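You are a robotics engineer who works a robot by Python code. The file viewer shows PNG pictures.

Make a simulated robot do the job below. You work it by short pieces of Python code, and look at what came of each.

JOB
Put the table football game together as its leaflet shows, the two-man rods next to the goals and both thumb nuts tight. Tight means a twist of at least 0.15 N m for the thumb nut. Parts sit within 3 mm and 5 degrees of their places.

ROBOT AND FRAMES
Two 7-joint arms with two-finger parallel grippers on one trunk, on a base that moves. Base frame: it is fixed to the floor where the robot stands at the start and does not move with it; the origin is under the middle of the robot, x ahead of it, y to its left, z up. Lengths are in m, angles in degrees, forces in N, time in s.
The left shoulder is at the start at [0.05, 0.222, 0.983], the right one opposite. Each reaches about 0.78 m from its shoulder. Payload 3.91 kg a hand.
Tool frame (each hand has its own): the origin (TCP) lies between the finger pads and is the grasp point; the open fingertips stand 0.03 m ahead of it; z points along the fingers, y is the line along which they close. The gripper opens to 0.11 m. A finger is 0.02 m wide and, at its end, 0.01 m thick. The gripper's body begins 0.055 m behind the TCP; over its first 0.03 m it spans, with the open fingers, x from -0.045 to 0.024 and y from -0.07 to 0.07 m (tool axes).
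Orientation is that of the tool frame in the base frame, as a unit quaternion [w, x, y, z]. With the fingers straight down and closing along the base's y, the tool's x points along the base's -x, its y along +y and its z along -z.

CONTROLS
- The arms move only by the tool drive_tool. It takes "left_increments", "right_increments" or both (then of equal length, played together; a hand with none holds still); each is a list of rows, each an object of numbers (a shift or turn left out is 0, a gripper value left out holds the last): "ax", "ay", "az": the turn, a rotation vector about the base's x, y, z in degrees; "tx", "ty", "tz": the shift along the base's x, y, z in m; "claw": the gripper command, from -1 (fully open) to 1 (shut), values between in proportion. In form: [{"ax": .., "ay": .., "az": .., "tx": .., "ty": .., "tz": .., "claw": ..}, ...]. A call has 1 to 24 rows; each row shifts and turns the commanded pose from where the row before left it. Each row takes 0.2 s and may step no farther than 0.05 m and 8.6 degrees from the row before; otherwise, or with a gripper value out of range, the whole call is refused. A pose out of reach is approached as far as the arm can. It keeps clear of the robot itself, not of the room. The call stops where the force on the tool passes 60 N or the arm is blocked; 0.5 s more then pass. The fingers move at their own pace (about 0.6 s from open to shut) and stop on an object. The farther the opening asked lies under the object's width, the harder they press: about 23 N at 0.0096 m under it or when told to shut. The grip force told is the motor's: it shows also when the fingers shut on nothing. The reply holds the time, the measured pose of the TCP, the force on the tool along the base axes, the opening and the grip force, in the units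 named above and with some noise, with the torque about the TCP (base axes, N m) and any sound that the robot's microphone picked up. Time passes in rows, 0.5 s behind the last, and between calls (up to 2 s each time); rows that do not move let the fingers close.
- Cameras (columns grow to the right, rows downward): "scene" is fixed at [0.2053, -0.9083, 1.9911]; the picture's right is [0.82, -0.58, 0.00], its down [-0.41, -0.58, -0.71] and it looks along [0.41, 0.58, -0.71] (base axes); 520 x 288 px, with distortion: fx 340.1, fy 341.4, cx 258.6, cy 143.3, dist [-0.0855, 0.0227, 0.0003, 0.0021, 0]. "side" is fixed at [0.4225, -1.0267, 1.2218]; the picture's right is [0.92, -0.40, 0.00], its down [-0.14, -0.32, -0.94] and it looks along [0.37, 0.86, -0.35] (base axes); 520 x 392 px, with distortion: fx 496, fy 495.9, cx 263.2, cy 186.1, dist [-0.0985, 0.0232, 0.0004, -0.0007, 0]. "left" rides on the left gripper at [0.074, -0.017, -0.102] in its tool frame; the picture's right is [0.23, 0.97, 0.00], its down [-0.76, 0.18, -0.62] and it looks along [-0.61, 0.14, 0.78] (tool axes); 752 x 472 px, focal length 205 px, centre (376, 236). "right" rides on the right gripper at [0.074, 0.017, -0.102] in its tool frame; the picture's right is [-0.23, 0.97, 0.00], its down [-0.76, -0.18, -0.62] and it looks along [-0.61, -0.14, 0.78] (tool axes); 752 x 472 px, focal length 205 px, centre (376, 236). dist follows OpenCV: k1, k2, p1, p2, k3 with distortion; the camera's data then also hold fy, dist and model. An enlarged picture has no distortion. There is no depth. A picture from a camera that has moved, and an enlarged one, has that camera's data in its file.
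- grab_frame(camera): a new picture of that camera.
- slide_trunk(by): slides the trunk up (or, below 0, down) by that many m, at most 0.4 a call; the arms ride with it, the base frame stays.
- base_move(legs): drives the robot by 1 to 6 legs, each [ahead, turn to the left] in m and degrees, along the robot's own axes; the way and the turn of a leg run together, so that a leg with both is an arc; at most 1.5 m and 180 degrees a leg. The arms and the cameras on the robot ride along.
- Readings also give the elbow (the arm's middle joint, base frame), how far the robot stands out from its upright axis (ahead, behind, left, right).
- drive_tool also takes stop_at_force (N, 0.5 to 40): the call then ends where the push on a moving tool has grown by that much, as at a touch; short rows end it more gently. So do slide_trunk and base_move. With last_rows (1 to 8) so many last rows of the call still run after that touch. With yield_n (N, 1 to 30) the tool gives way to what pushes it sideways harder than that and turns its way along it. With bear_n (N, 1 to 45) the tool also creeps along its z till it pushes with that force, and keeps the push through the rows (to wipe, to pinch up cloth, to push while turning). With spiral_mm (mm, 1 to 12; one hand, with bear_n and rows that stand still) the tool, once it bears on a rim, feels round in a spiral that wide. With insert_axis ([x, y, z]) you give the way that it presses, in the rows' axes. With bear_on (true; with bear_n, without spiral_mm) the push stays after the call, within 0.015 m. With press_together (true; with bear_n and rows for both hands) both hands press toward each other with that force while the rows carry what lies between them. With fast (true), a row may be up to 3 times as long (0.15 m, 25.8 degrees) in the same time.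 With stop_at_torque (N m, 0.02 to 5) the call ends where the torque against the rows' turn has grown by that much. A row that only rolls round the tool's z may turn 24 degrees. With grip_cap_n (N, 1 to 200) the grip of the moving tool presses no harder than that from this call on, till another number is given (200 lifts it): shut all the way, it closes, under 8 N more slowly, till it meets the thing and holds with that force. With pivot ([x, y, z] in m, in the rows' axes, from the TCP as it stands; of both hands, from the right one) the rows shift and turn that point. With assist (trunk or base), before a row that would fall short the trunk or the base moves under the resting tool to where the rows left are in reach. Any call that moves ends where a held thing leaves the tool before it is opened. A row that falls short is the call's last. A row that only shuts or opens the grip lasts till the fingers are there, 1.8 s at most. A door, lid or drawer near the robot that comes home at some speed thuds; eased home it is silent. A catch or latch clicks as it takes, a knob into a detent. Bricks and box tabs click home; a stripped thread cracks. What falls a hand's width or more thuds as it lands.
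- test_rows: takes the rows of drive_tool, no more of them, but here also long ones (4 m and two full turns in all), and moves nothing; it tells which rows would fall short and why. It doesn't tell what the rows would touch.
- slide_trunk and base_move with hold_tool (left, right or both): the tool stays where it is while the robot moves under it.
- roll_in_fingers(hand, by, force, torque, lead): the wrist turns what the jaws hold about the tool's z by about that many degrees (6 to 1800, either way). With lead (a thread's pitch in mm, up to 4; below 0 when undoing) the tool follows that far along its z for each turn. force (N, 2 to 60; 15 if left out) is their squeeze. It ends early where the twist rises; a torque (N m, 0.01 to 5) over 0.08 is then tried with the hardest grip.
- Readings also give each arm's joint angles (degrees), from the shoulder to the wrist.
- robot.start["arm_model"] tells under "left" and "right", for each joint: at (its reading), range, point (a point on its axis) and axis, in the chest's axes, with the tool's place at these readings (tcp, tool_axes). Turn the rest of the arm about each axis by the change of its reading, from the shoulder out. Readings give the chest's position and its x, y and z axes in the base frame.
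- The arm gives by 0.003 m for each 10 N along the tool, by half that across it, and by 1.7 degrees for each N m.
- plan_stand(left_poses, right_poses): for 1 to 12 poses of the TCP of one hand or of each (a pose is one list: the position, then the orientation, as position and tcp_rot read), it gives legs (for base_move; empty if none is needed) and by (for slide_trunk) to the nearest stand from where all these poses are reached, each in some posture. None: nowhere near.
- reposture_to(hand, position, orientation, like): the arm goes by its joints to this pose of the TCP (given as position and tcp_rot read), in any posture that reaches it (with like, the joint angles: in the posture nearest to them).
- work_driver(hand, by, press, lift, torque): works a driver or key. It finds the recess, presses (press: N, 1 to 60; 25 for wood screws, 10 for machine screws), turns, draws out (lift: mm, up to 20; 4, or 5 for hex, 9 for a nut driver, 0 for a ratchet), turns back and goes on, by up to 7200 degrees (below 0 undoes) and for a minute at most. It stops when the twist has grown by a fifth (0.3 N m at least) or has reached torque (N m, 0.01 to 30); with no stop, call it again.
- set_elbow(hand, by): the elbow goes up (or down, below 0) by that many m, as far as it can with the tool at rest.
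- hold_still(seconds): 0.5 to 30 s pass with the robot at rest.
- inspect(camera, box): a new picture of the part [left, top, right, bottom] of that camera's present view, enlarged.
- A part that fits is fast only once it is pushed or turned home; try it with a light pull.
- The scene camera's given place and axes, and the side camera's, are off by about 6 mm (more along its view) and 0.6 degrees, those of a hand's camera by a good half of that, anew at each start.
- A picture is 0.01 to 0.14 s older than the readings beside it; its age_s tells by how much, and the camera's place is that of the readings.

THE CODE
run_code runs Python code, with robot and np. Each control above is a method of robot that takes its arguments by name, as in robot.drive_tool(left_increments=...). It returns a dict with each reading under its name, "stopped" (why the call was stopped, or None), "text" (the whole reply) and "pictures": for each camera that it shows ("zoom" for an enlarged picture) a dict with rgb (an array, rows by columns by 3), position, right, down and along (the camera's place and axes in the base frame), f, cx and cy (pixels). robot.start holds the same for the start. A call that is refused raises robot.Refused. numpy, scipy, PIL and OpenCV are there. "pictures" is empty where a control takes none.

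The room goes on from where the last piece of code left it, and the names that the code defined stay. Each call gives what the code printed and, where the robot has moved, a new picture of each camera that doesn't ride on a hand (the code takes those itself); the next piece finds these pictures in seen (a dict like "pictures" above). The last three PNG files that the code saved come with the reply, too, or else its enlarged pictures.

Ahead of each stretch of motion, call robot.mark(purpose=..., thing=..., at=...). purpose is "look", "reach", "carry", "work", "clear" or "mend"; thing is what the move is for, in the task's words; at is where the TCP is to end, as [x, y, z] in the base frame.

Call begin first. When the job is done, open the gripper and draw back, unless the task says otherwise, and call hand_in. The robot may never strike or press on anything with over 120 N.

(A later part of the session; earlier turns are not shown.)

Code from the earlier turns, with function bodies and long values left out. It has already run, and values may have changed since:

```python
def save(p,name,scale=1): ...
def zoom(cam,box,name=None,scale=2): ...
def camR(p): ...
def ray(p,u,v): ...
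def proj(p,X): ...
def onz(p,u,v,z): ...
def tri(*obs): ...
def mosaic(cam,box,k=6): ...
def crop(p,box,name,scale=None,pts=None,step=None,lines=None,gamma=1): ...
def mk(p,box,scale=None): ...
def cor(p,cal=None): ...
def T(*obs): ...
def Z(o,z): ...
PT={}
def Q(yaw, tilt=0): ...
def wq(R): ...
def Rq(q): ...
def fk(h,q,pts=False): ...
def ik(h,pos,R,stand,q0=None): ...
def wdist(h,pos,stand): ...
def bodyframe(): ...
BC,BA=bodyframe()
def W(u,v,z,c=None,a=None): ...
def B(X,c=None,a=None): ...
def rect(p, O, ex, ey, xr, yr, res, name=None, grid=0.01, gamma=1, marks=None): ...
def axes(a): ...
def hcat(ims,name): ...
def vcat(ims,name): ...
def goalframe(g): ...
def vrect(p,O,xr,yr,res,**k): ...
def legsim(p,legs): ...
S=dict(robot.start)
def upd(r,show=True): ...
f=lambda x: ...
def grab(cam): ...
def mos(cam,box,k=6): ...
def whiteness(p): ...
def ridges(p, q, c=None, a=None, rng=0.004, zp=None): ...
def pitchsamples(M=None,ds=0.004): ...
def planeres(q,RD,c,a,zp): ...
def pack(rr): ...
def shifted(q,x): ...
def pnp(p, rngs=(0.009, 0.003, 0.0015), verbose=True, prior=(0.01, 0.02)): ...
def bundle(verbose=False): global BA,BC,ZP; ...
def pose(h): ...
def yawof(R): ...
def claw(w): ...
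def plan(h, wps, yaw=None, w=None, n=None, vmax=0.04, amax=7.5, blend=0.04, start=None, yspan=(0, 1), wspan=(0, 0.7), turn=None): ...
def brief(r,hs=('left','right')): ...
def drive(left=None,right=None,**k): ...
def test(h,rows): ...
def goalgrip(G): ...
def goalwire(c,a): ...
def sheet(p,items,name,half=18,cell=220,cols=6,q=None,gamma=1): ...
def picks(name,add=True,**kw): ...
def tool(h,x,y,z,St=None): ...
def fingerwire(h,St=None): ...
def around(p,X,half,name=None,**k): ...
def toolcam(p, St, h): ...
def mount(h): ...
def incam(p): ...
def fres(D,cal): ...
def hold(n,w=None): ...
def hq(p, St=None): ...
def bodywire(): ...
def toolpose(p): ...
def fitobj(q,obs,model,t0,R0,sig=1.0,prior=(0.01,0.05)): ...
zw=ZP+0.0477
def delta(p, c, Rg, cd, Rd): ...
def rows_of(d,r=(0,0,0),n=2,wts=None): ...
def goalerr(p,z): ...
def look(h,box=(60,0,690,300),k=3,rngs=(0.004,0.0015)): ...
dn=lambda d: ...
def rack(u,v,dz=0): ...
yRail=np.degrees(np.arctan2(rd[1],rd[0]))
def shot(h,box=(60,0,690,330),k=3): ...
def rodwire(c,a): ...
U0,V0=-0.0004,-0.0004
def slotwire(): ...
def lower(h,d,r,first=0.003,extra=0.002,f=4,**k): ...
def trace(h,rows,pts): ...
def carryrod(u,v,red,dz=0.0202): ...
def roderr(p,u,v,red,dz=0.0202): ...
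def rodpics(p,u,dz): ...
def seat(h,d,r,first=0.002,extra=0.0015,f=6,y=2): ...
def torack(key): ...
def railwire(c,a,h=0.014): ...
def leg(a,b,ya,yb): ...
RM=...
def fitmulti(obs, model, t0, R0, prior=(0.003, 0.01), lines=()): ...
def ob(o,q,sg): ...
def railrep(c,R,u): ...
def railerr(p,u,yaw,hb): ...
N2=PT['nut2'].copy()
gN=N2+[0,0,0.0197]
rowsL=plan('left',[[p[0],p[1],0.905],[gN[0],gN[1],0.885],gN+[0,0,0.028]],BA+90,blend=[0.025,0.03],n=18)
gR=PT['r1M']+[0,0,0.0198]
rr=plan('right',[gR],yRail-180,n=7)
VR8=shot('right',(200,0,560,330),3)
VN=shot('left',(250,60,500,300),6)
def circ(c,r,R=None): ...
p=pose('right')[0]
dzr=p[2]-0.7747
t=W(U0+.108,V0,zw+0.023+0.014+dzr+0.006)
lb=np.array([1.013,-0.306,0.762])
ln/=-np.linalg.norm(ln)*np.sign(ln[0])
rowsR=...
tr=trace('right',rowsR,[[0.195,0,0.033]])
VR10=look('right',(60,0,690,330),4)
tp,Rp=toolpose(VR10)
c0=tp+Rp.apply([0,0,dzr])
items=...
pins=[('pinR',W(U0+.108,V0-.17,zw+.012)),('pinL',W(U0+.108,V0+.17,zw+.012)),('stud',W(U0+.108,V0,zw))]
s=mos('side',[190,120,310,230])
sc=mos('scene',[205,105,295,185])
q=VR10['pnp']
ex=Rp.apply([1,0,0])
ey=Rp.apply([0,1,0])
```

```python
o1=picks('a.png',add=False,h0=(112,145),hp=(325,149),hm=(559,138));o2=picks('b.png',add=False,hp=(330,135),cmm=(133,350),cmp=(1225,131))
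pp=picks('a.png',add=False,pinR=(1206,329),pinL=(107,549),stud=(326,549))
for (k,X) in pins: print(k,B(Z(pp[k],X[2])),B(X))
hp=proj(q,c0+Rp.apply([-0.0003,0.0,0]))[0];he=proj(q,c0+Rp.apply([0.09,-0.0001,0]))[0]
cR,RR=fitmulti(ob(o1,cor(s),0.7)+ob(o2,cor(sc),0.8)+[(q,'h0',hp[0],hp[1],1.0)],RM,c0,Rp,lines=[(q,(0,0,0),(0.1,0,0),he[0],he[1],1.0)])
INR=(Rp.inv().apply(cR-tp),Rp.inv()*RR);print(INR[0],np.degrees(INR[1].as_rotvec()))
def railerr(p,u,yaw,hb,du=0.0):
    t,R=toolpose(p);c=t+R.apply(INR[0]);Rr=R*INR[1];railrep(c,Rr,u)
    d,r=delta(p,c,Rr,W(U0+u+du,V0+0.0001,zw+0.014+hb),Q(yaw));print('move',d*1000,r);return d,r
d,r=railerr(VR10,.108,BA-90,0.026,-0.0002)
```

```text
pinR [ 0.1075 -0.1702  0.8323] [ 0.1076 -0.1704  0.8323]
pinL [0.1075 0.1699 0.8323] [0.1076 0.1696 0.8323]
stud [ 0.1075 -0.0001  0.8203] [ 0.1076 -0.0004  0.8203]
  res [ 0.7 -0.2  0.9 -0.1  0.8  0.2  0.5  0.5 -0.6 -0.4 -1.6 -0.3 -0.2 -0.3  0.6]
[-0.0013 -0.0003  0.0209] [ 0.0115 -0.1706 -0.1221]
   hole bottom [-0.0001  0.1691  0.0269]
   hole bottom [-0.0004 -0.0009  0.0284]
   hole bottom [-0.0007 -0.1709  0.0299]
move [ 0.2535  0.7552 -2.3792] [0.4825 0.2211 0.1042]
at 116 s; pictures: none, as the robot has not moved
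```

```python
drive(right=rows_of(d*[0.8,0.8,1],r*0.7,1))
VR11=look('right',(100,0,600,330),3);d,r=railerr(VR11,.108,BA-90,0.025,-0.0002)
if np.hypot(*d[:2])<0.0011:
    drive(right=rows_of([0,0,d[2]-0.025-0.002],n=9),stop_at_force=7,yield_n=2.5)
    VR11=look('right',(100,0,600,330),3);d,r=railerr(VR11,.108,BA-90,0.0)
s=mos('side',[170,130,320,240]);crop(cor(s),[120,120,1020,780],'b.png')
around(VR11['pnp'],W(.108,0,zw+.014),(250,200),'a.png',gamma=.6)
```

```text
t 116.8 stopped None
  right [0.8529, 0.0516, 0.8803] yaw -87.32 lean [-0.32 -0.01] F [0.2, -0.4, -1.6] M [-0.01, 0.0, 0.02] w 0.0158 23.6 q [93.2, 19.5, -91.7, 95.6, -86.8, 89.2, -20.6]
   ["right joints allow a turn about the tool's z of: [190.0, -150.0]"]
right n 186 / 186 rms mm 0.116 dpos [ 0.5275 -0.7099  0.7001] drot [0.0155 0.0315 0.0611] ['cir', 'mid', 'pen-1', 'pen1', 'pens-1-1', 'pens1-1', 'pens11', 'side-1']
   hole bottom [-0.0004  0.1705  0.0253]
   hole bottom [-0.0008  0.0005  0.0259]
   hole bottom [-0.0011 -0.1694  0.0266]
move [ 0.4408 -0.5606 -0.9379] [ 0.23   -0.2188  0.1183]
t 118.5 stopped stopped in row 7 (right hand): the force on the tool changed by as much as was asked; the commanded pose now lies on the row's line, as far along as the tool got
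  right [0.8526, 0.0519, 0.8684] yaw -87.24 lean [0.16 0.17] F [0.5, 0.0, -0.7] M [0.0, -0.03, 0.0] w 0.0158 22.9 q [92.0, 19.6, -92.5, 95.9, -88.3, 87.9, -20.5]
   ["right joints allow a turn about the tool's z of: [190.0, -150.0]", "stopped in row 7 (right hand): the force on the tool changed by as much as was asked; the commanded pose now lies on the row's line, as far along as the tool got"]
right n 179 / 179 rms mm 0.124 dpos [0.3361 1.9067 1.1271] drot [ 0.1869 -0.0856  0.1254] ['cir', 'mid', 'pen-1', 'pen1', 'pens-1-1', 'pens1-1', 'pens11', 'side-1']
   hole bottom [-0.0001  0.1708  0.0136]
   hole bottom [-0.0003  0.0008  0.0139]
   hole bottom [-0.0004 -0.1692  0.0142]
move [  0.3833  -0.7879 -13.9204] [0.0927 0.0941 0.0538]
at 119 s; pictures: scene, side, b.png, a.png
```

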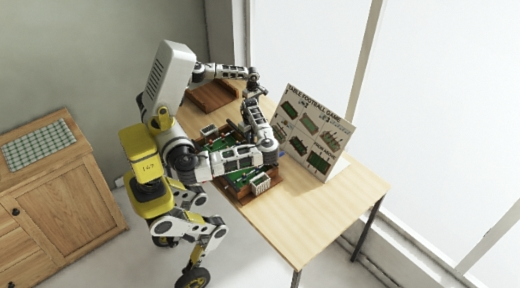

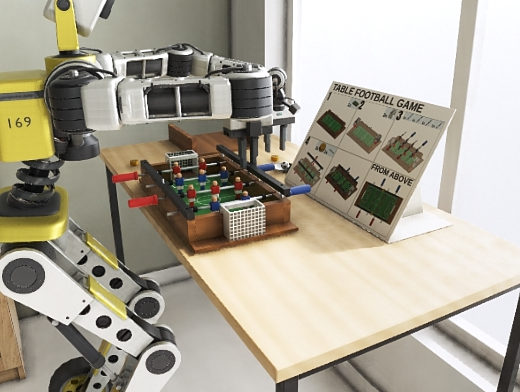

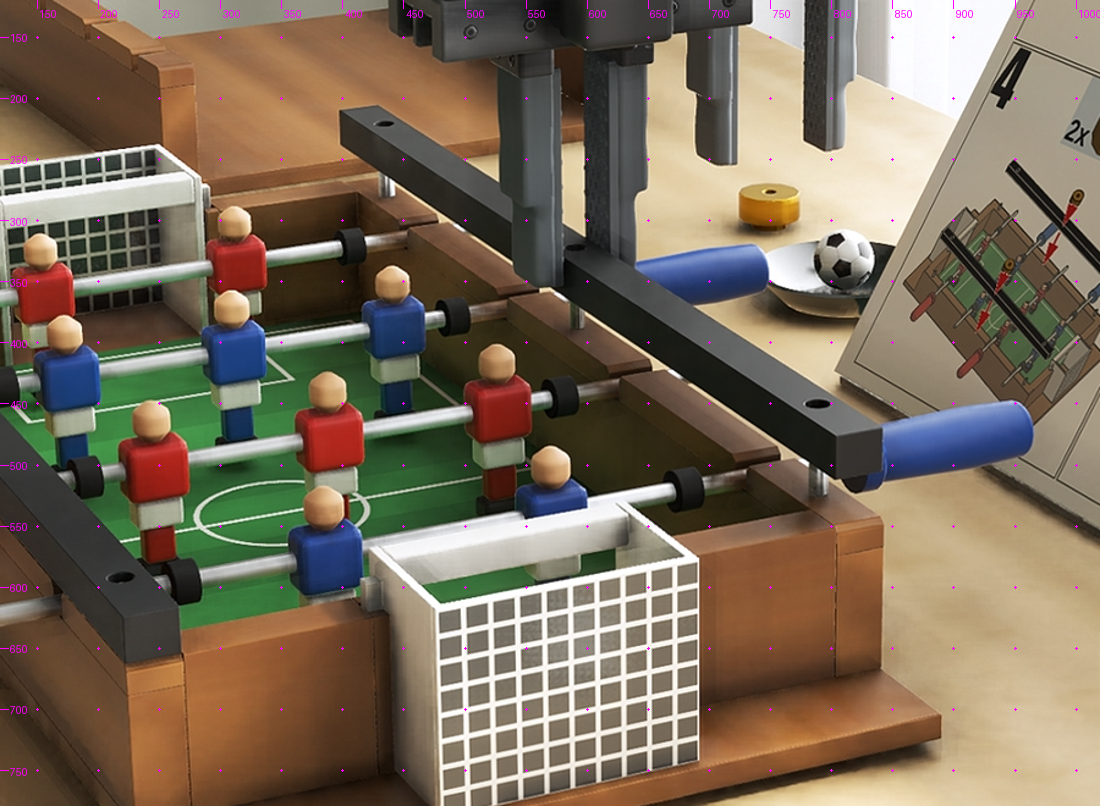

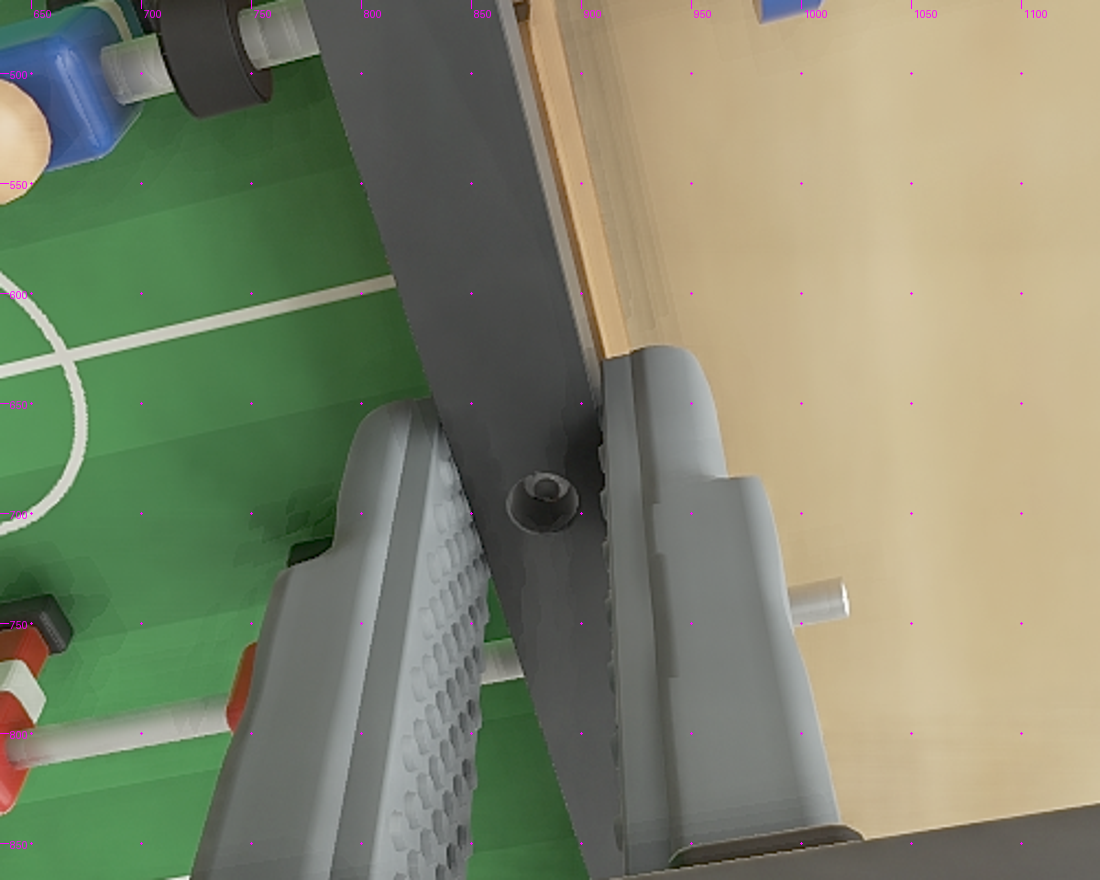

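```python
drive(right=rows_of([0.0003,-0.0008,0],r*0.5,1))
VR11=look('right',(100,0,600,330),3);d,r=railerr(VR11,.108,BA-90,0.0)
drive(right=rows_of([0,0,d[2]-0.002],n=6),stop_at_force=7,yield_n=2.5)
VR11=look('right',(100,0,600,330),3);d,r=railerr(VR11,.108,BA-90,0.0)
s=mos('side',[170,130,320,240]);crop(cor(s),[120,120,1020,780],'b.png')
around(VR11['pnp'],W(.108,0,zw+.014),(250,200),'a.png',gamma=.6)
```

```text
t 119.1 stopped None
  right [0.8538, 0.0506, 0.8678] yaw -87.25 lean [0.08 0.08] F [0.3, 0.7, -0.4] M [-0.01, 0.0, 0.01] w 0.0158 23.4 q [91.9, 19.6, -92.5, 95.7, -88.4, 87.9, -20.7]
   ["right joints allow a turn about the tool's z of: [190.0, -150.0]"]
right n 179 / 179 rms mm 0.122 dpos [0.792  0.7931 1.1013] drot [ 0.127  -0.0165  0.0213] ['cir', 'mid', 'pen-1', 'pen1', 'pens-1-1', 'pens1-1', 'pens11', 'side-1']
   hole bottom [0.0007 0.1702 0.0131]
   hole bottom [0.0005 0.0002 0.0134]
   hole bottom [ 0.0002 -0.1698  0.0137]
move [ -0.4527  -0.1867 -13.3952] [0.0908 0.0472 0.08  ]
t 120.6 stopped None
  right [0.854, 0.0495, 0.8535] yaw -87.24 lean [0.16 0.17] F [-1.3, -0.4, 3.4] M [0.01, 0.03, 0.02] w 0.0158 22.9 q [90.6, 19.7, -93.4, 95.8, -89.8, 86.6, -20.6]
   ["right joints allow a turn about the tool's z of: [190.0, -150.0]"]
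right n 166 / 166 rms mm 0.125 dpos [0.2564 1.3118 0.3237] drot [ 0.0028 -0.0283  0.0333] ['cir', 'mid', 'pen-1', 'pen1', 'pens-1-1', 'pens1-1', 'pens11', 'side-1']
   hole bottom [ 0.0004  0.17   -0.0002]
   hole bottom [ 0.0003  0.     -0.0001]
   hole bottom [ 0.0002 -0.17    0.0001]
move [-0.1759  0.0367  0.0557] [0.0545 0.1593 0.0325]
at 121 s; pictures: scene, side, b.png, a.png
```

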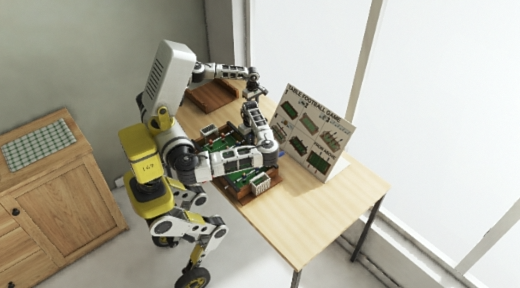

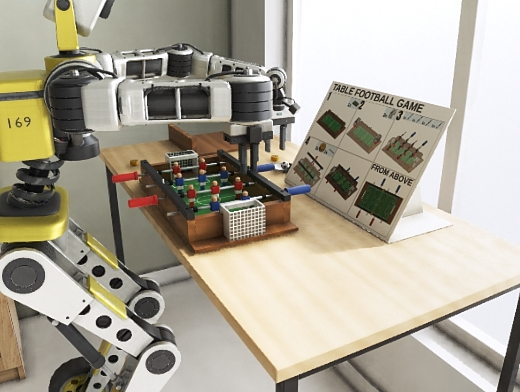

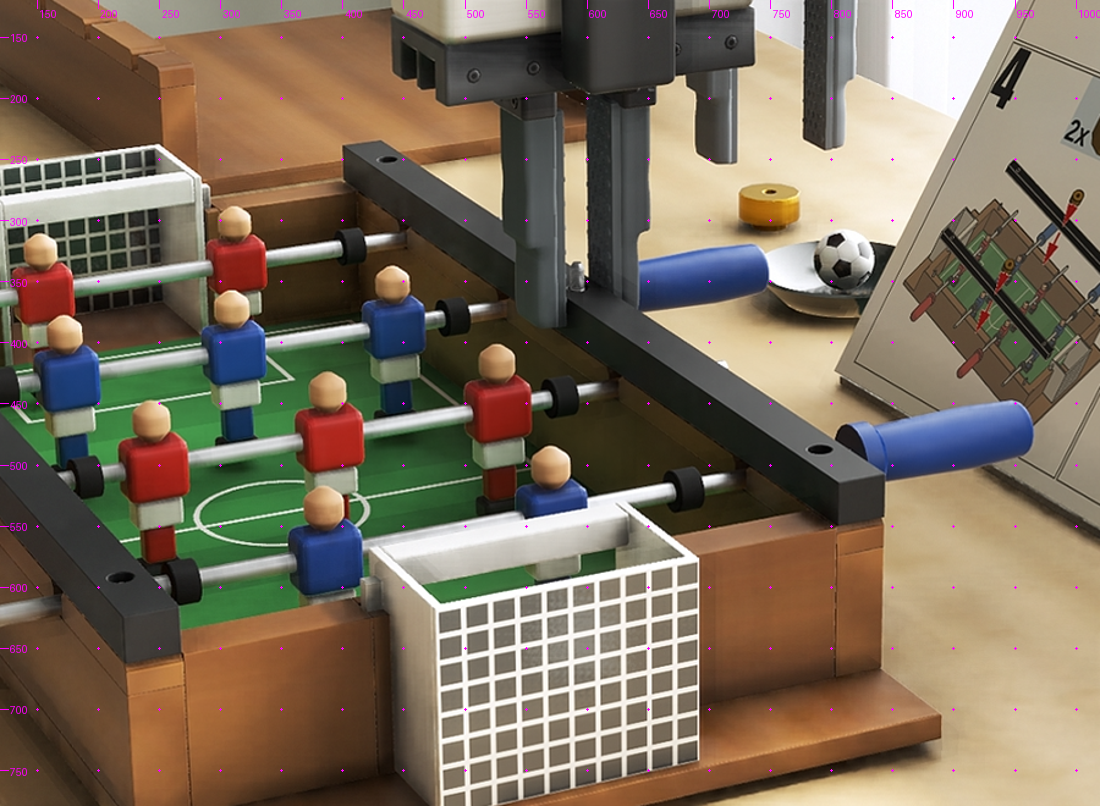

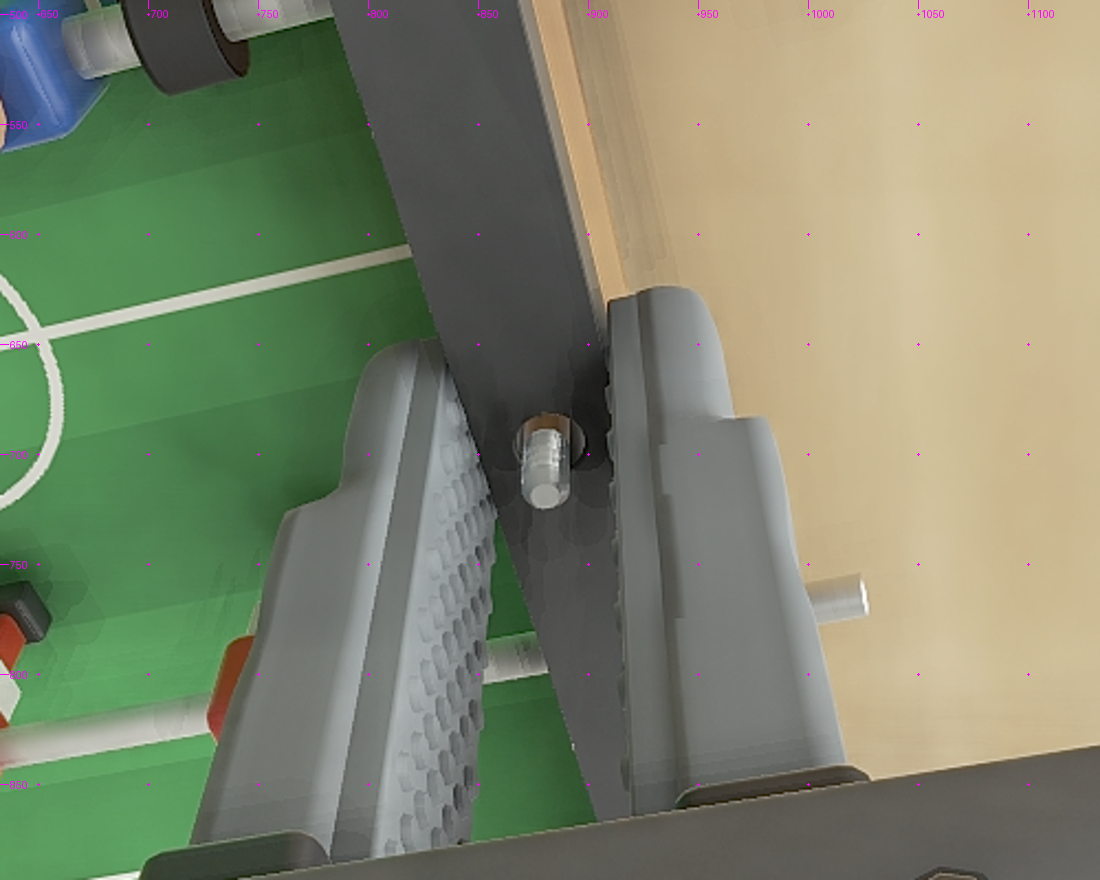

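```python
robot.mark(purpose='clear',thing='rail',at=[0.86,-0.38,0.94])
drive(right=[dict(tz=0.001,claw=claw(0.04))]+hold(1))
p=pose('right')[0]
rowsR=plan('right',[[p[0],p[1],0.92],[0.86,-0.38,0.94]],blend=0.03,n=15)
gN=N2+[0.0012,0.0001,0.0205]
rowsL=hold(9)+plan('left',[gN+[0,0,0.012],gN],85.5,n=6,blend=0.005,yspan=(0,0.7))
robot.mark(purpose='reach',thing='thumb nut',at=[float(x) for x in gN])
drive(left=rowsL,right=rowsR);print(gN)
def nutview(name,z=None):
    v=shot('left',(310,130,440,290),6); q=cor(incam(v)); z=S['left_position'][2]-0.7753 if z is None else z
    rect(q,[0,0,z],[0,1,0],[1,0,0],(-.025,.025),(-.022,.022),.00006,name,grid=.005,marks=[[(x,y) for x,y,_ in circ([0,0,0],r)] for r in(.0028,.0128)]); print('plane z',z); return v
VN=nutview('a.png')
```

```text
t 121.1 stopped None
  right [0.854, 0.0501, 0.8523] yaw -87.24 lean [0.24 0.09] F [0.0, -0.1, 0.1] M [0.03, 0.0, 0.03] w 0.0398 0.0 q [90.4, 19.7, -93.6, 95.7, -90.0, 86.4, -20.8]
   ["right joints allow a turn about the tool's z of: [190.0, -150.0]"]
t 124.6 stopped None
  left [1.0401, 0.3, 0.7958] yaw 85.63 lean [-0.24  0.09] F [0.2, -0.4, 0.2] M [0.01, -0.04, -0.02] w 0.0396 0.1 q [89.4, 24.1, -106.9, 48.8, -78.8, 76.9, -67.0]
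  right [0.8609, -0.3804, 0.9407] yaw -87.24 lean [0.16 0.17] F [0.2, -0.3, -0.6] M [-0.03, 0.01, 0.01] w 0.0398 0.0 q [99.6, 67.6, -89.0, 77.6, -88.4, 100.3, -86.5]
   ["left joints allow a turn about the tool's z of: [100.0, -240.0]", "right joints allow a turn about the tool's z of: [250.0, -80.0]"]
[1.0405 0.2994 0.7958]
plane z 0.020499999999999963
at 125 s; pictures: scene, side, a.png
```

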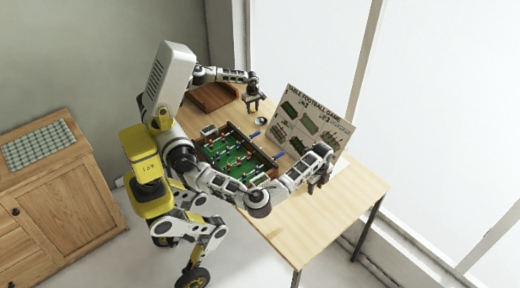

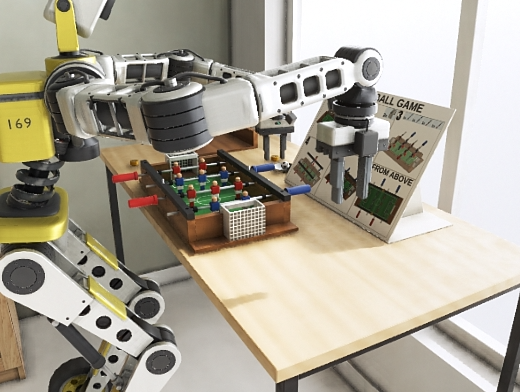

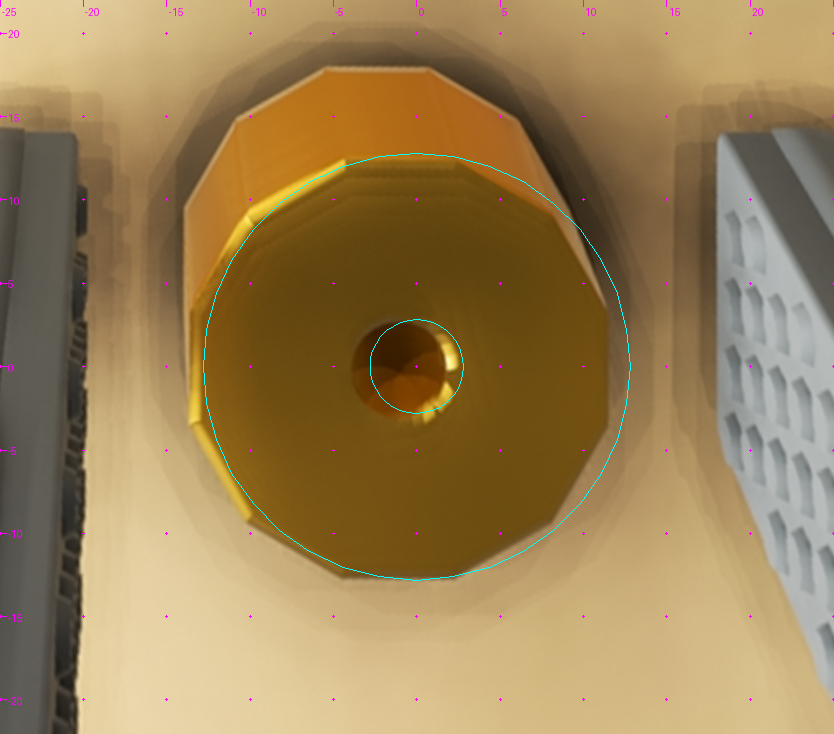

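```python
drive(left=hold(2,0.0),grip_cap_n=7)
assert 0.023<S['left_gripper_width']<0.027
p=pose('left')[0];t=W(U0+.108,V0+0.0002,0.8835)
rowsL=plan('left',[[p[0],p[1],0.895],[t[0],t[1],0.90],t],85.5,blend=[0.04,0.015],vmax=0.032)
robot.mark(purpose='carry',thing='thumb nut',at=[float(t[0]),float(t[1]),0.877])
drive(left=hold(1)+rowsL,grip_cap_n=16);print(t)
VN=nutview('a.png',0.0205)
VL12=look('left',(200,0,752,330),3);tp,Rp=toolpose(VL12);print(B(tp)-[U0+.108,V0,zw+0.023],np.degrees(Rp.as_matrix()[:2,2]))
s=mos('side',[215,135,302,200]);sc=mos('scene',[205,115,292,165])
ST=W(U0+.108,V0,zw+0.023)
def nutwire(c,R): return [circ(c,.0128,R),circ(c+R.apply([0,0,.011]),.0128,R),circ(c+R.apply([0,0,.0147]),.008,R)]
nw=nutwire(tp+Rp.apply([0,0,0.0205]),Rp)
hcat([around(cor(s),ST+[0,0,.01],(60,70),scale=6,lines=nw,pts=[ST]),around(cor(sc),ST+[0,0,.01],(35,42),scale=10,lines=nw,pts=[ST])],'b.png')
around(VL12['pnp'],ST,(130,110),'c.png',pts=[ST],lines=nw[:1],gamma=.7)
```

```text
t 126.1 stopped None
  left [1.0401, 0.3001, 0.7959] yaw 85.54 lean [-0.24  0.09] F [-0.4, 0.3, 1.2] M [0.01, 0.03, -0.01] w 0.0246 7.1 q [89.4, 24.1, -106.9, 48.8, -78.8, 76.9, -67.0]
   ["left joints allow a turn about the tool's z of: [100.0, -240.0]"]
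t 129.9 stopped None
  left [0.8513, 0.0488, 0.8851] yaw 85.70 lean [ 0.32 -0.01] F [-0.9, -0.7, -0.6] M [-0.03, 0.0, -0.01] w 0.0248 13.4 q [103.2, 7.7, -103.2, 87.7, -76.6, 79.2, -13.1]
   ["left joints allow a turn about the tool's z of: [160.0, -210.0]"]
[0.8525 0.0496 0.8835]
plane z 0.0205
left n 273 / 273 rms mm 0.112 dpos [-0.2934 -1.1705  1.0427] drot [-0.1239  0.1582  0.0279] ['cir', 'end1', 'mid', 'pen-1', 'pen1', 'pens-1-1', 'pens-11', 'pens1-1', 'side-1', 'side1']
[-0.002  -0.0007  0.0407] [ 0.5717 -0.1231]
at 130 s; pictures: scene, side, a.png, b.png, c.png
```

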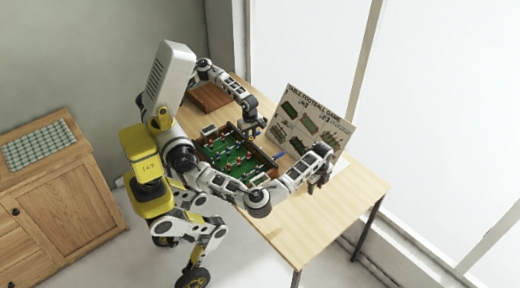

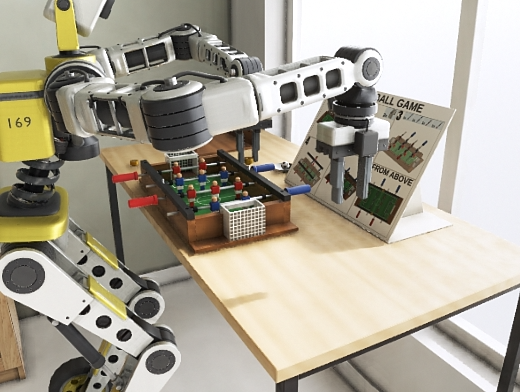

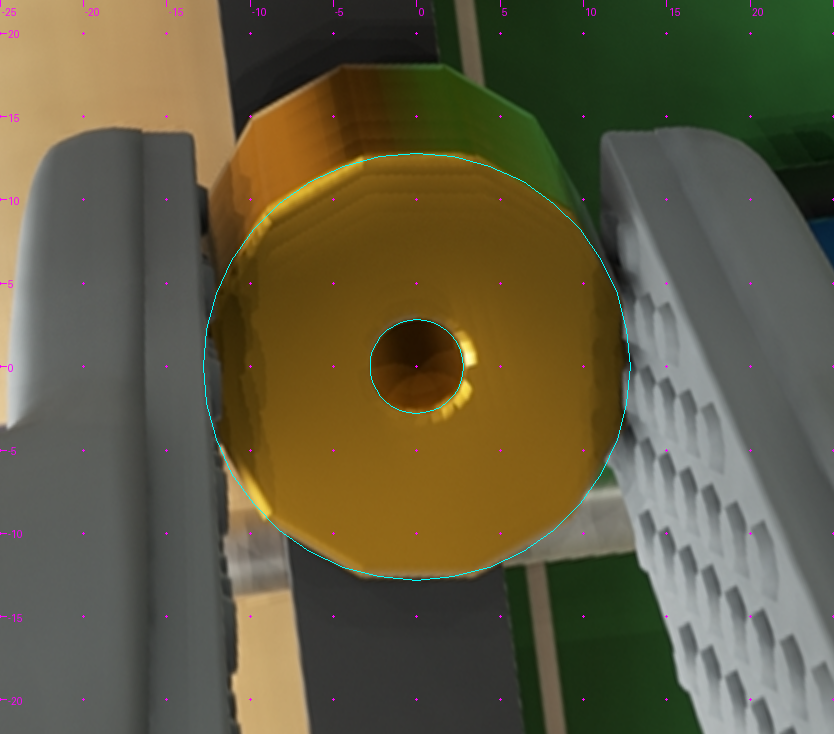

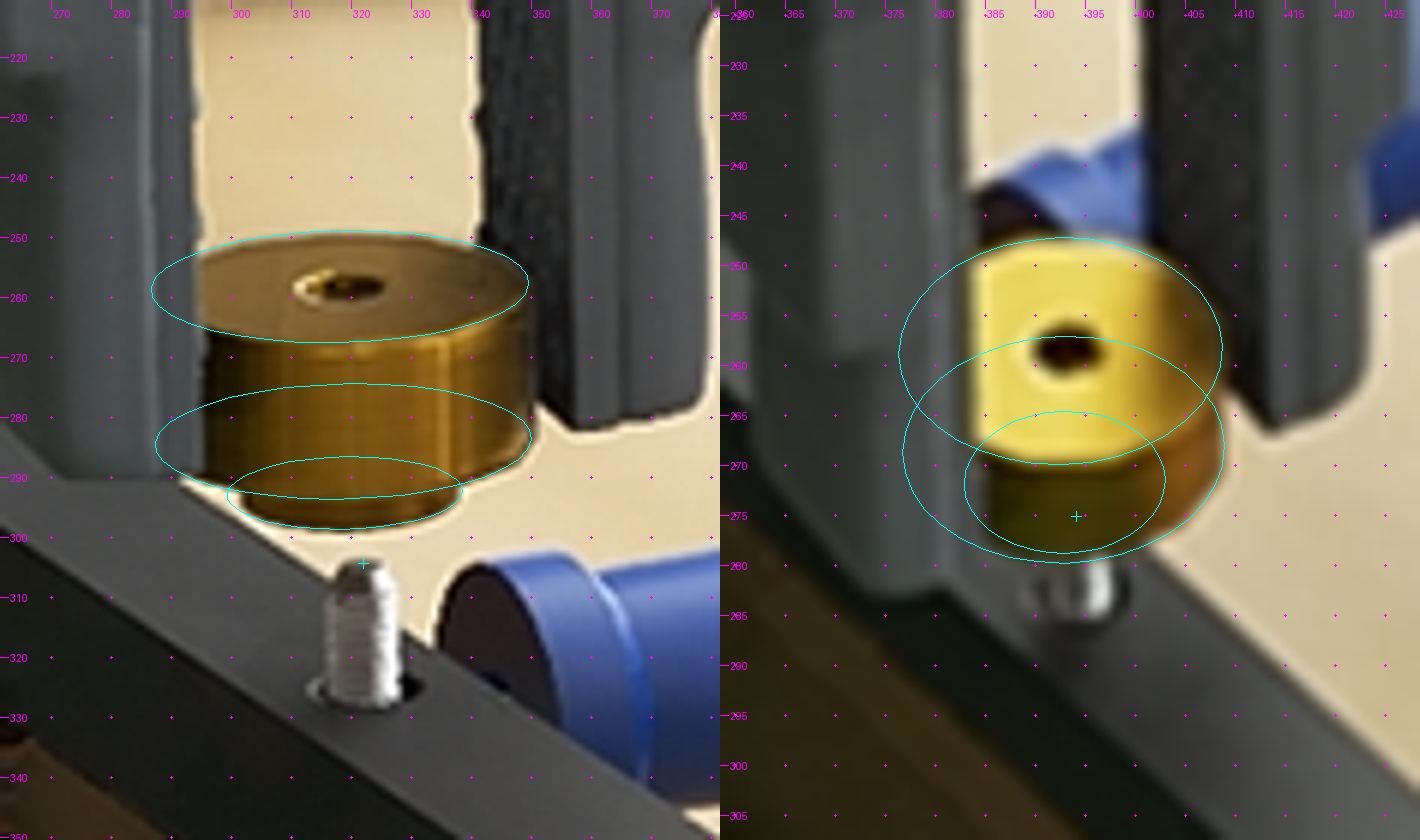

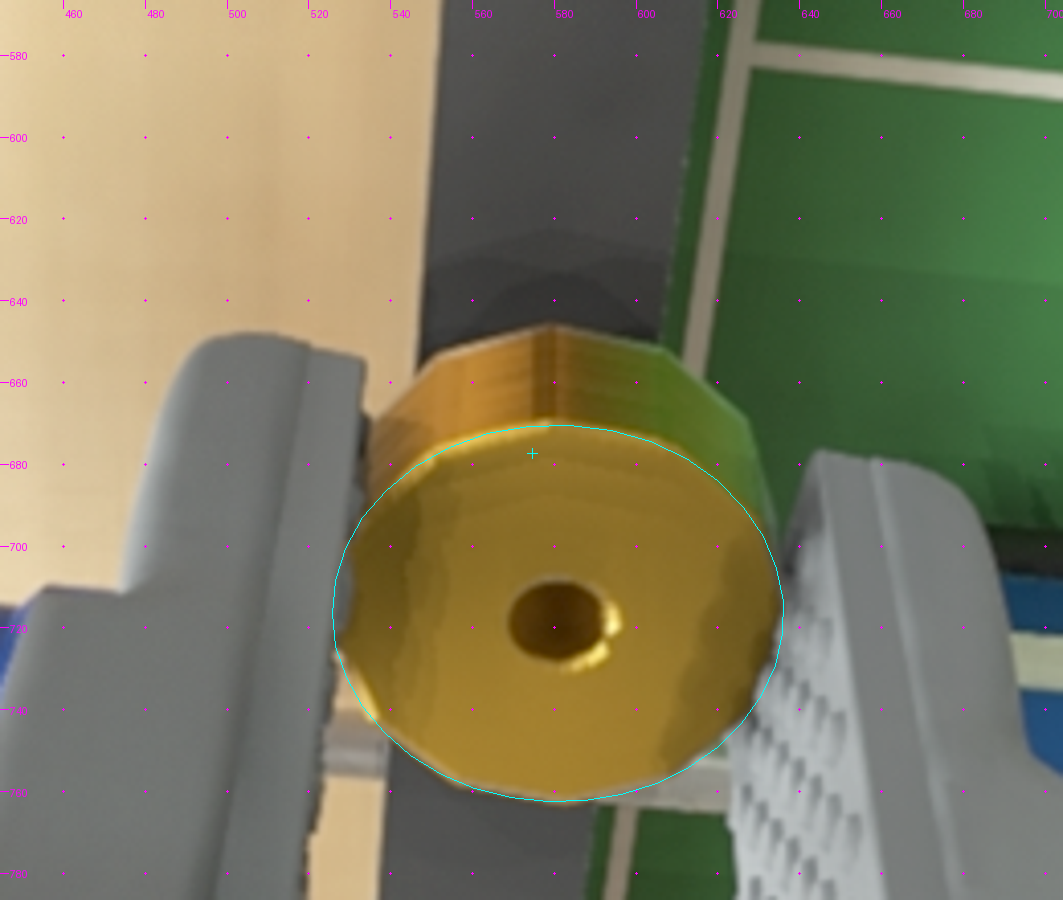

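```python
def nuterr(p,u,hb,zn=0.0352,yaw=None):
    t,R=toolpose(p);c=t+R.apply([0,0,zn]);st=W(U0+u,V0+0.0003,zw+0.023)
    d,r=delta(p,c,R,st+[0,0,hb],Q(yawof(R) if yaw is None else yaw));print('nut bottom off stud top',(B(c)-B(st))*1000,'move',d*1000,r);return d,r
d,r=nuterr(VL12,.1078,0.002)
drive(left=rows_of(d*[0.8,0.8,1],r*0.7,2))
def nutpics(u,box=(200,0,752,330),sbox=[215,135,302,200],cbox=[205,115,292,165],zt=0.0205):
    v=look('left',box,3);tp,Rp=toolpose(v);s=mos('side',sbox);sc=mos('scene',cbox);ST=W(U0+u,V0+0.0003,zw+0.023)
    nw=nutwire(tp+Rp.apply([0,0,zt]),Rp)
    hcat([around(cor(s),ST+[0,0,.005],(60,60),scale=5,lines=nw,pts=[ST]),around(cor(sc),ST+[0,0,.005],(30,30),scale=10,lines=nw,pts=[ST])],'b.png')
    return v
VL13=nutpics(.1078);d,r=nuterr(VL13,.1078,0.0)
```

```text
nut bottom off stud top [-1.4989 -1.0953  5.5264] move [ 1.7928  1.094  -3.5246] [ 0.1231  0.5717 -0.0004]
t 130.7 stopped None
  left [0.854, 0.0499, 0.8799] yaw 85.70 lean [0.01 0.16] F [-0.6, -0.5, -1.0] M [0.03, -0.02, 0.03] w 0.0248 13.9 q [102.6, 7.6, -103.5, 86.8, -76.6, 79.4, -14.0]
   ["left joints allow a turn about the tool's z of: [160.0, -210.0]"]
left n 215 / 216 rms mm 0.114 dpos [ 0.2583 -2.5637  0.3946] drot [-0.1715  0.1746 -0.0247] ['cir', 'end1', 'mid', 'pen-1', 'pen1', 'pens-1-1', 'pens1-1', 'side-1', 'side1']
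nut bottom off stud top [1.4559 0.6087 1.1129] move [-1.3591 -0.5446 -1.1126] [-0.2229  0.1045  0.0002]
at 131 s; pictures: scene, side, b.png
```

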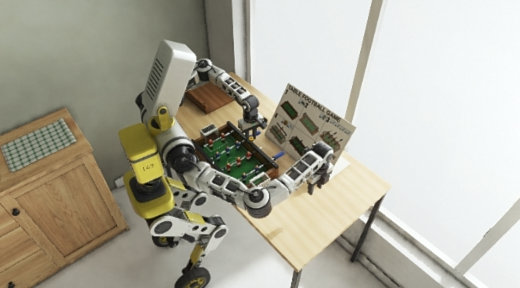

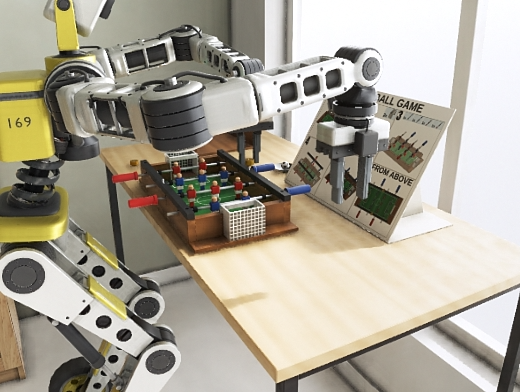

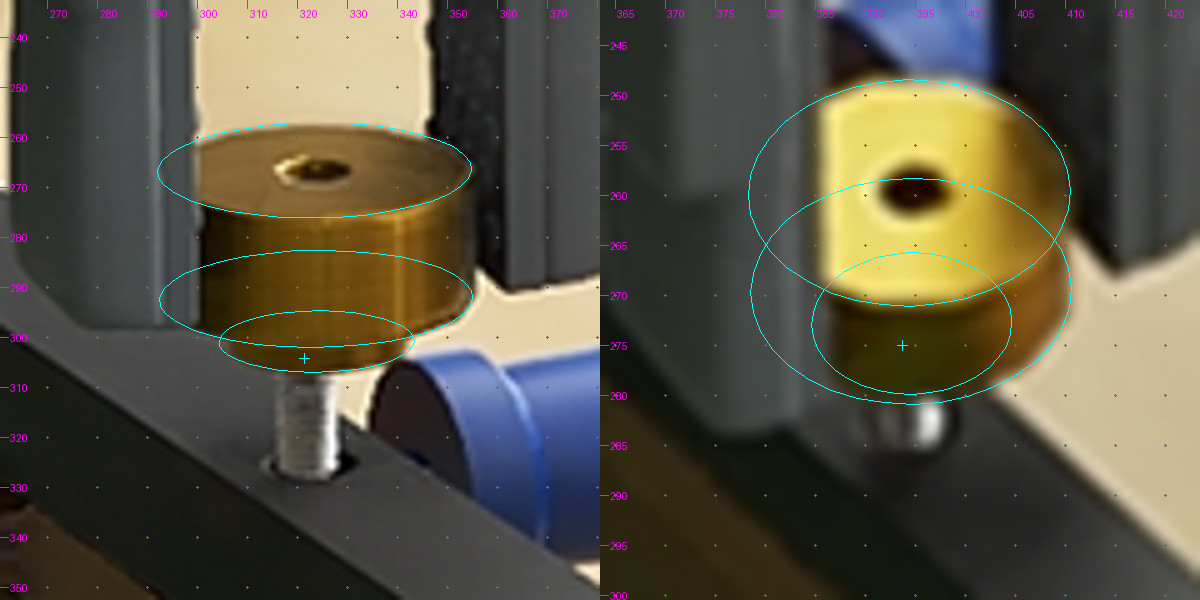

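```python
drive(left=rows_of([-0.0012,-0.0005,0],r*0.5,1))
VL13=nutpics(.1078);d,r=nuterr(VL13,.1078,0.0)
if np.hypot(*d[:2])<0.0008:
    drive(left=rows_of([0,0,-0.006],n=6),stop_at_force=3)
    VL13=nutpics(.1078);d,r=nuterr(VL13,.1078,0.0)
```

```text
t 131.2 stopped None
  left [0.8518, 0.0493, 0.879] yaw 85.54 lean [0.01 0.16] F [-1.2, 0.6, -1.3] M [0.01, -0.01, 0.02] w 0.0248 13.9 q [102.6, 7.6, -103.5, 87.2, -76.7, 79.3, -13.7]
   ["left joints allow a turn about the tool's z of: [160.0, -210.0]"]
left n 212 / 212 rms mm 0.109 dpos [ 0.246  -2.2216  0.1235] drot [-0.1463  0.104  -0.0576] ['cir', 'end1', 'mid', 'pen-1', 'pen1', 'pens-1-1', 'pens1-1', 'side-1', 'side1']
nut bottom off stud top [-0.1961  0.4482  0.6466] move [ 0.3029 -0.3008 -0.6462] [-0.223   0.1374  0.0002]
t 132.8 stopped None
  left [0.8528, 0.0496, 0.8759] yaw 85.54 lean [-0.32  0.01] F [-2.1, 1.2, 0.8] M [0.07, 0.06, 0.05] w 0.0248 13.5 q [102.0, 7.3, -103.6, 86.5, -76.7, 79.0, -14.0]
   ["left joints allow a turn about the tool's z of: [160.0, -210.0]"]
left n 213 / 213 rms mm 0.113 dpos [-0.0979 -1.9166  0.7271] drot [-0.2213  0.2132 -0.0624] ['cir', 'end1', 'mid', 'pen-1', 'pen1', 'pens-1-1', 'pens1-1', 'side-1', 'side1']
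nut bottom off stud top [-0.1798 -1.1006 -3.0671] move [-0.0102  1.1585  3.0674] [-0.0818 -0.2183 -0.0001]
at 133 s; pictures: scene, side, b.png
```

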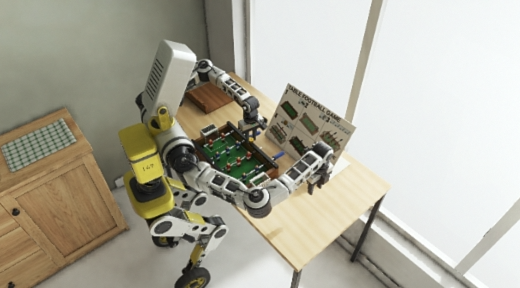

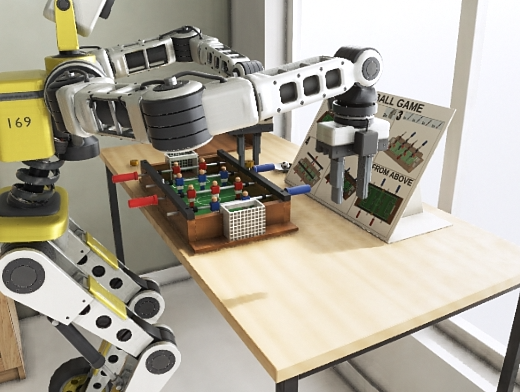

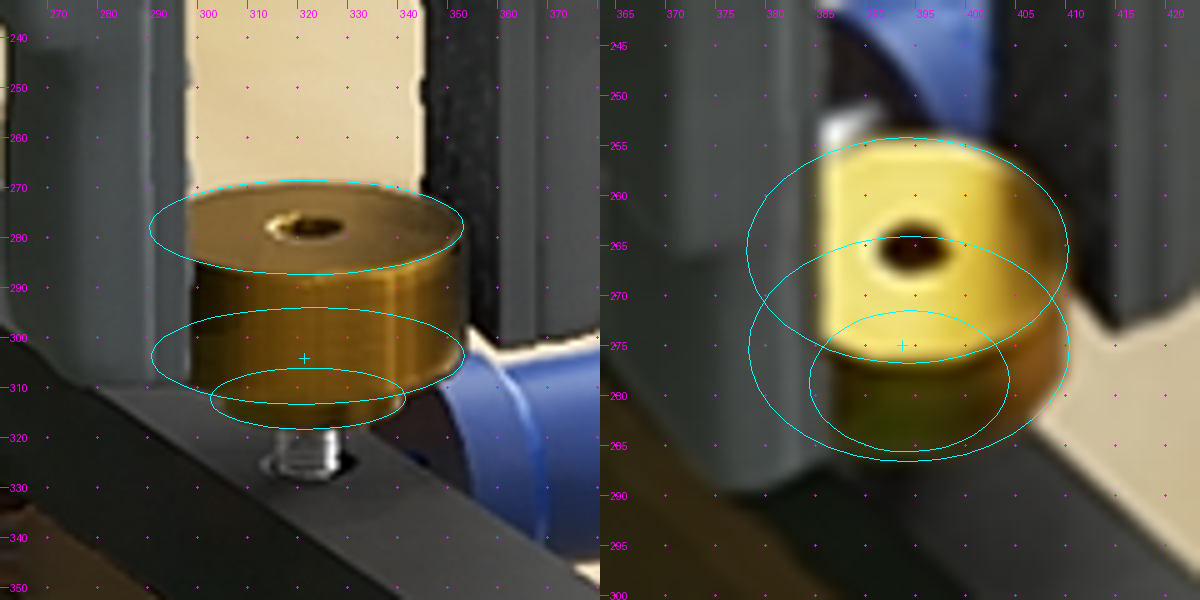

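```python
robot.mark(purpose='work',thing='thumb nut',at=[0.8525,0.0497,0.870])
drive(left=[dict(az=-a) for a in(12,22,22,22,22,12)],bear_n=3,grip_cap_n=200)
def nutside(u,sbox,cbox,name='b.png'):
    s=mos('side',sbox);sc=mos('scene',cbox);ST=W(U0+u,V0+0.0003,zw+0.014)
    nw=nutwire(ST+[0,0,0.0147],Q(0))
    hcat([around(cor(s),ST+[0,0,.012],(60,60),scale=5,lines=nw),around(cor(sc),ST+[0,0,.012],(30,30),scale=10,lines=nw)],name)
FARB=([215,135,302,200],[205,115,292,165])
nutside(.1078,*FARB)
VL13=look('left',(0,0,752,330),3);d,r=nuterr(VL13,.1078,0.0)
VN=nutview('a.png',0.0205)
```

```text
t 134.5 stopped None
  left [0.8519, 0.0487, 0.8717] yaw -26.71 lean [-0.09  0.14] F [-0.4, 0.1, 1.7] M [0.03, 0.01, 0.04] w 0.0243 22.5 q [96.6, 8.2, -97.4, 86.7, -83.0, 84.1, -125.1]
   ["left joints allow a turn about the tool's z of: [40.0, -320.0]"]
left n 191 / 191 rms mm 0.118 dpos [-0.682  -0.0938  0.8275] drot [ 0.0008 -0.0282 -0.0829] ['cir', 'end-1', 'mid', 'pen-1', 'pen1', 'pens-1-1', 'pens-11', 'pens11', 'side1']
nut bottom off stud top [ 0.1702 -0.4025 -5.7658] move [-0.2384  0.4627  5.7659] [-0.1128 -0.0782  0.0001]
plane z 0.0205
at 135 s; pictures: scene, side, b.png, a.png
```

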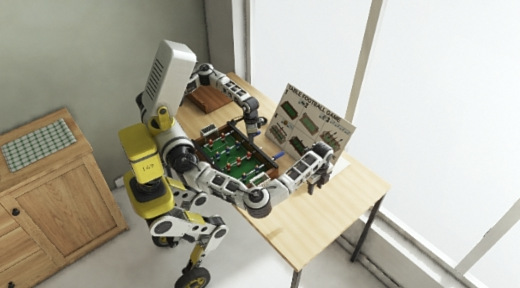

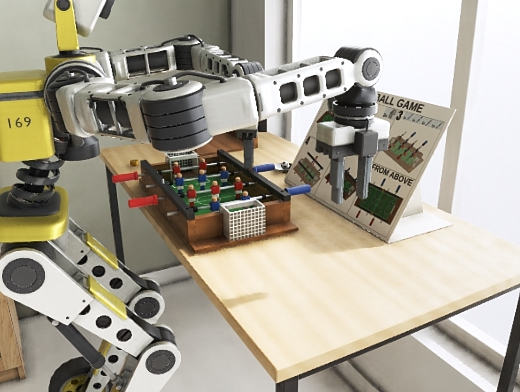

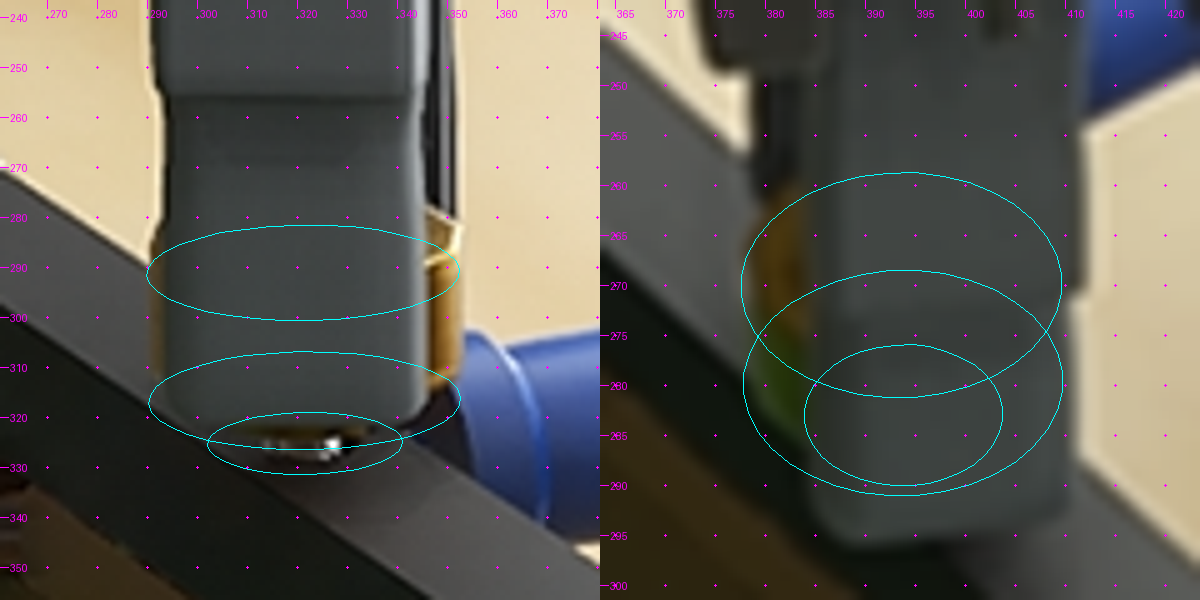

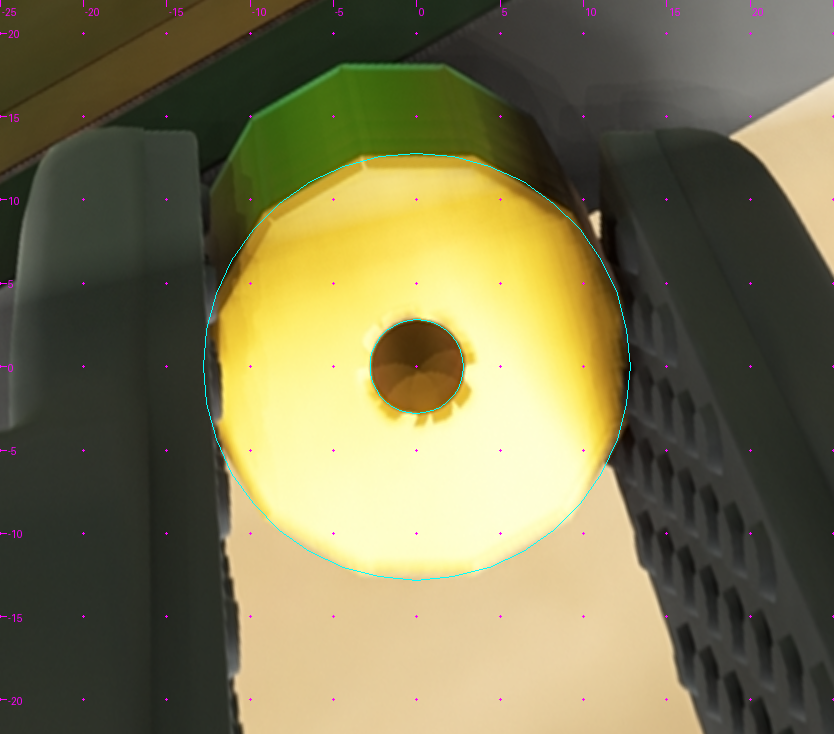

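```python
r=upd(robot.roll_in_fingers(hand='left',by=1800,force=15,torque=0.25,lead=0.8),False);brief(r,['left']);print([k for k in r if k not in robot.start])
nutside(.1078,*FARB)
VL13=look('left',(0,0,752,330),3);d,r_=nuterr(VL13,.1078,0.0)
VN=nutview('a.png',0.0205)
```

```text
t 197.7 stopped None
  left [0.8525, 0.0482, 0.8696] yaw -47.39 lean [1.01 0.31] F [1.0, -1.4, 0.6] M [0.02, 0.01, 0.0] w 0.0387 0.1 q [90.2, 8.7, -89.9, 87.6, -90.8, 90.2, -144.6]
   ['fingers rolled: 1100.0', 'strokes: 7']
['left_mean force', 'right_mean force', 'fingers rolled', 'strokes']
left n 225 / 225 rms mm 0.085 dpos [-0.0423 -0.3831  0.8423] drot [-0.1168  0.006  -0.0474] ['cir', 'end-1', 'mid', 'pen-1', 'pens-1-1', 'pens-11', 'side-1', 'side1']
nut bottom off stud top [ 0.4148 -0.7009 -8.1195] move [0.1454 0.8348 8.1249] [-0.2536  0.9687 -0.0036]
plane z 0.0205
at 198 s; pictures: scene, side, b.png, a.png
```

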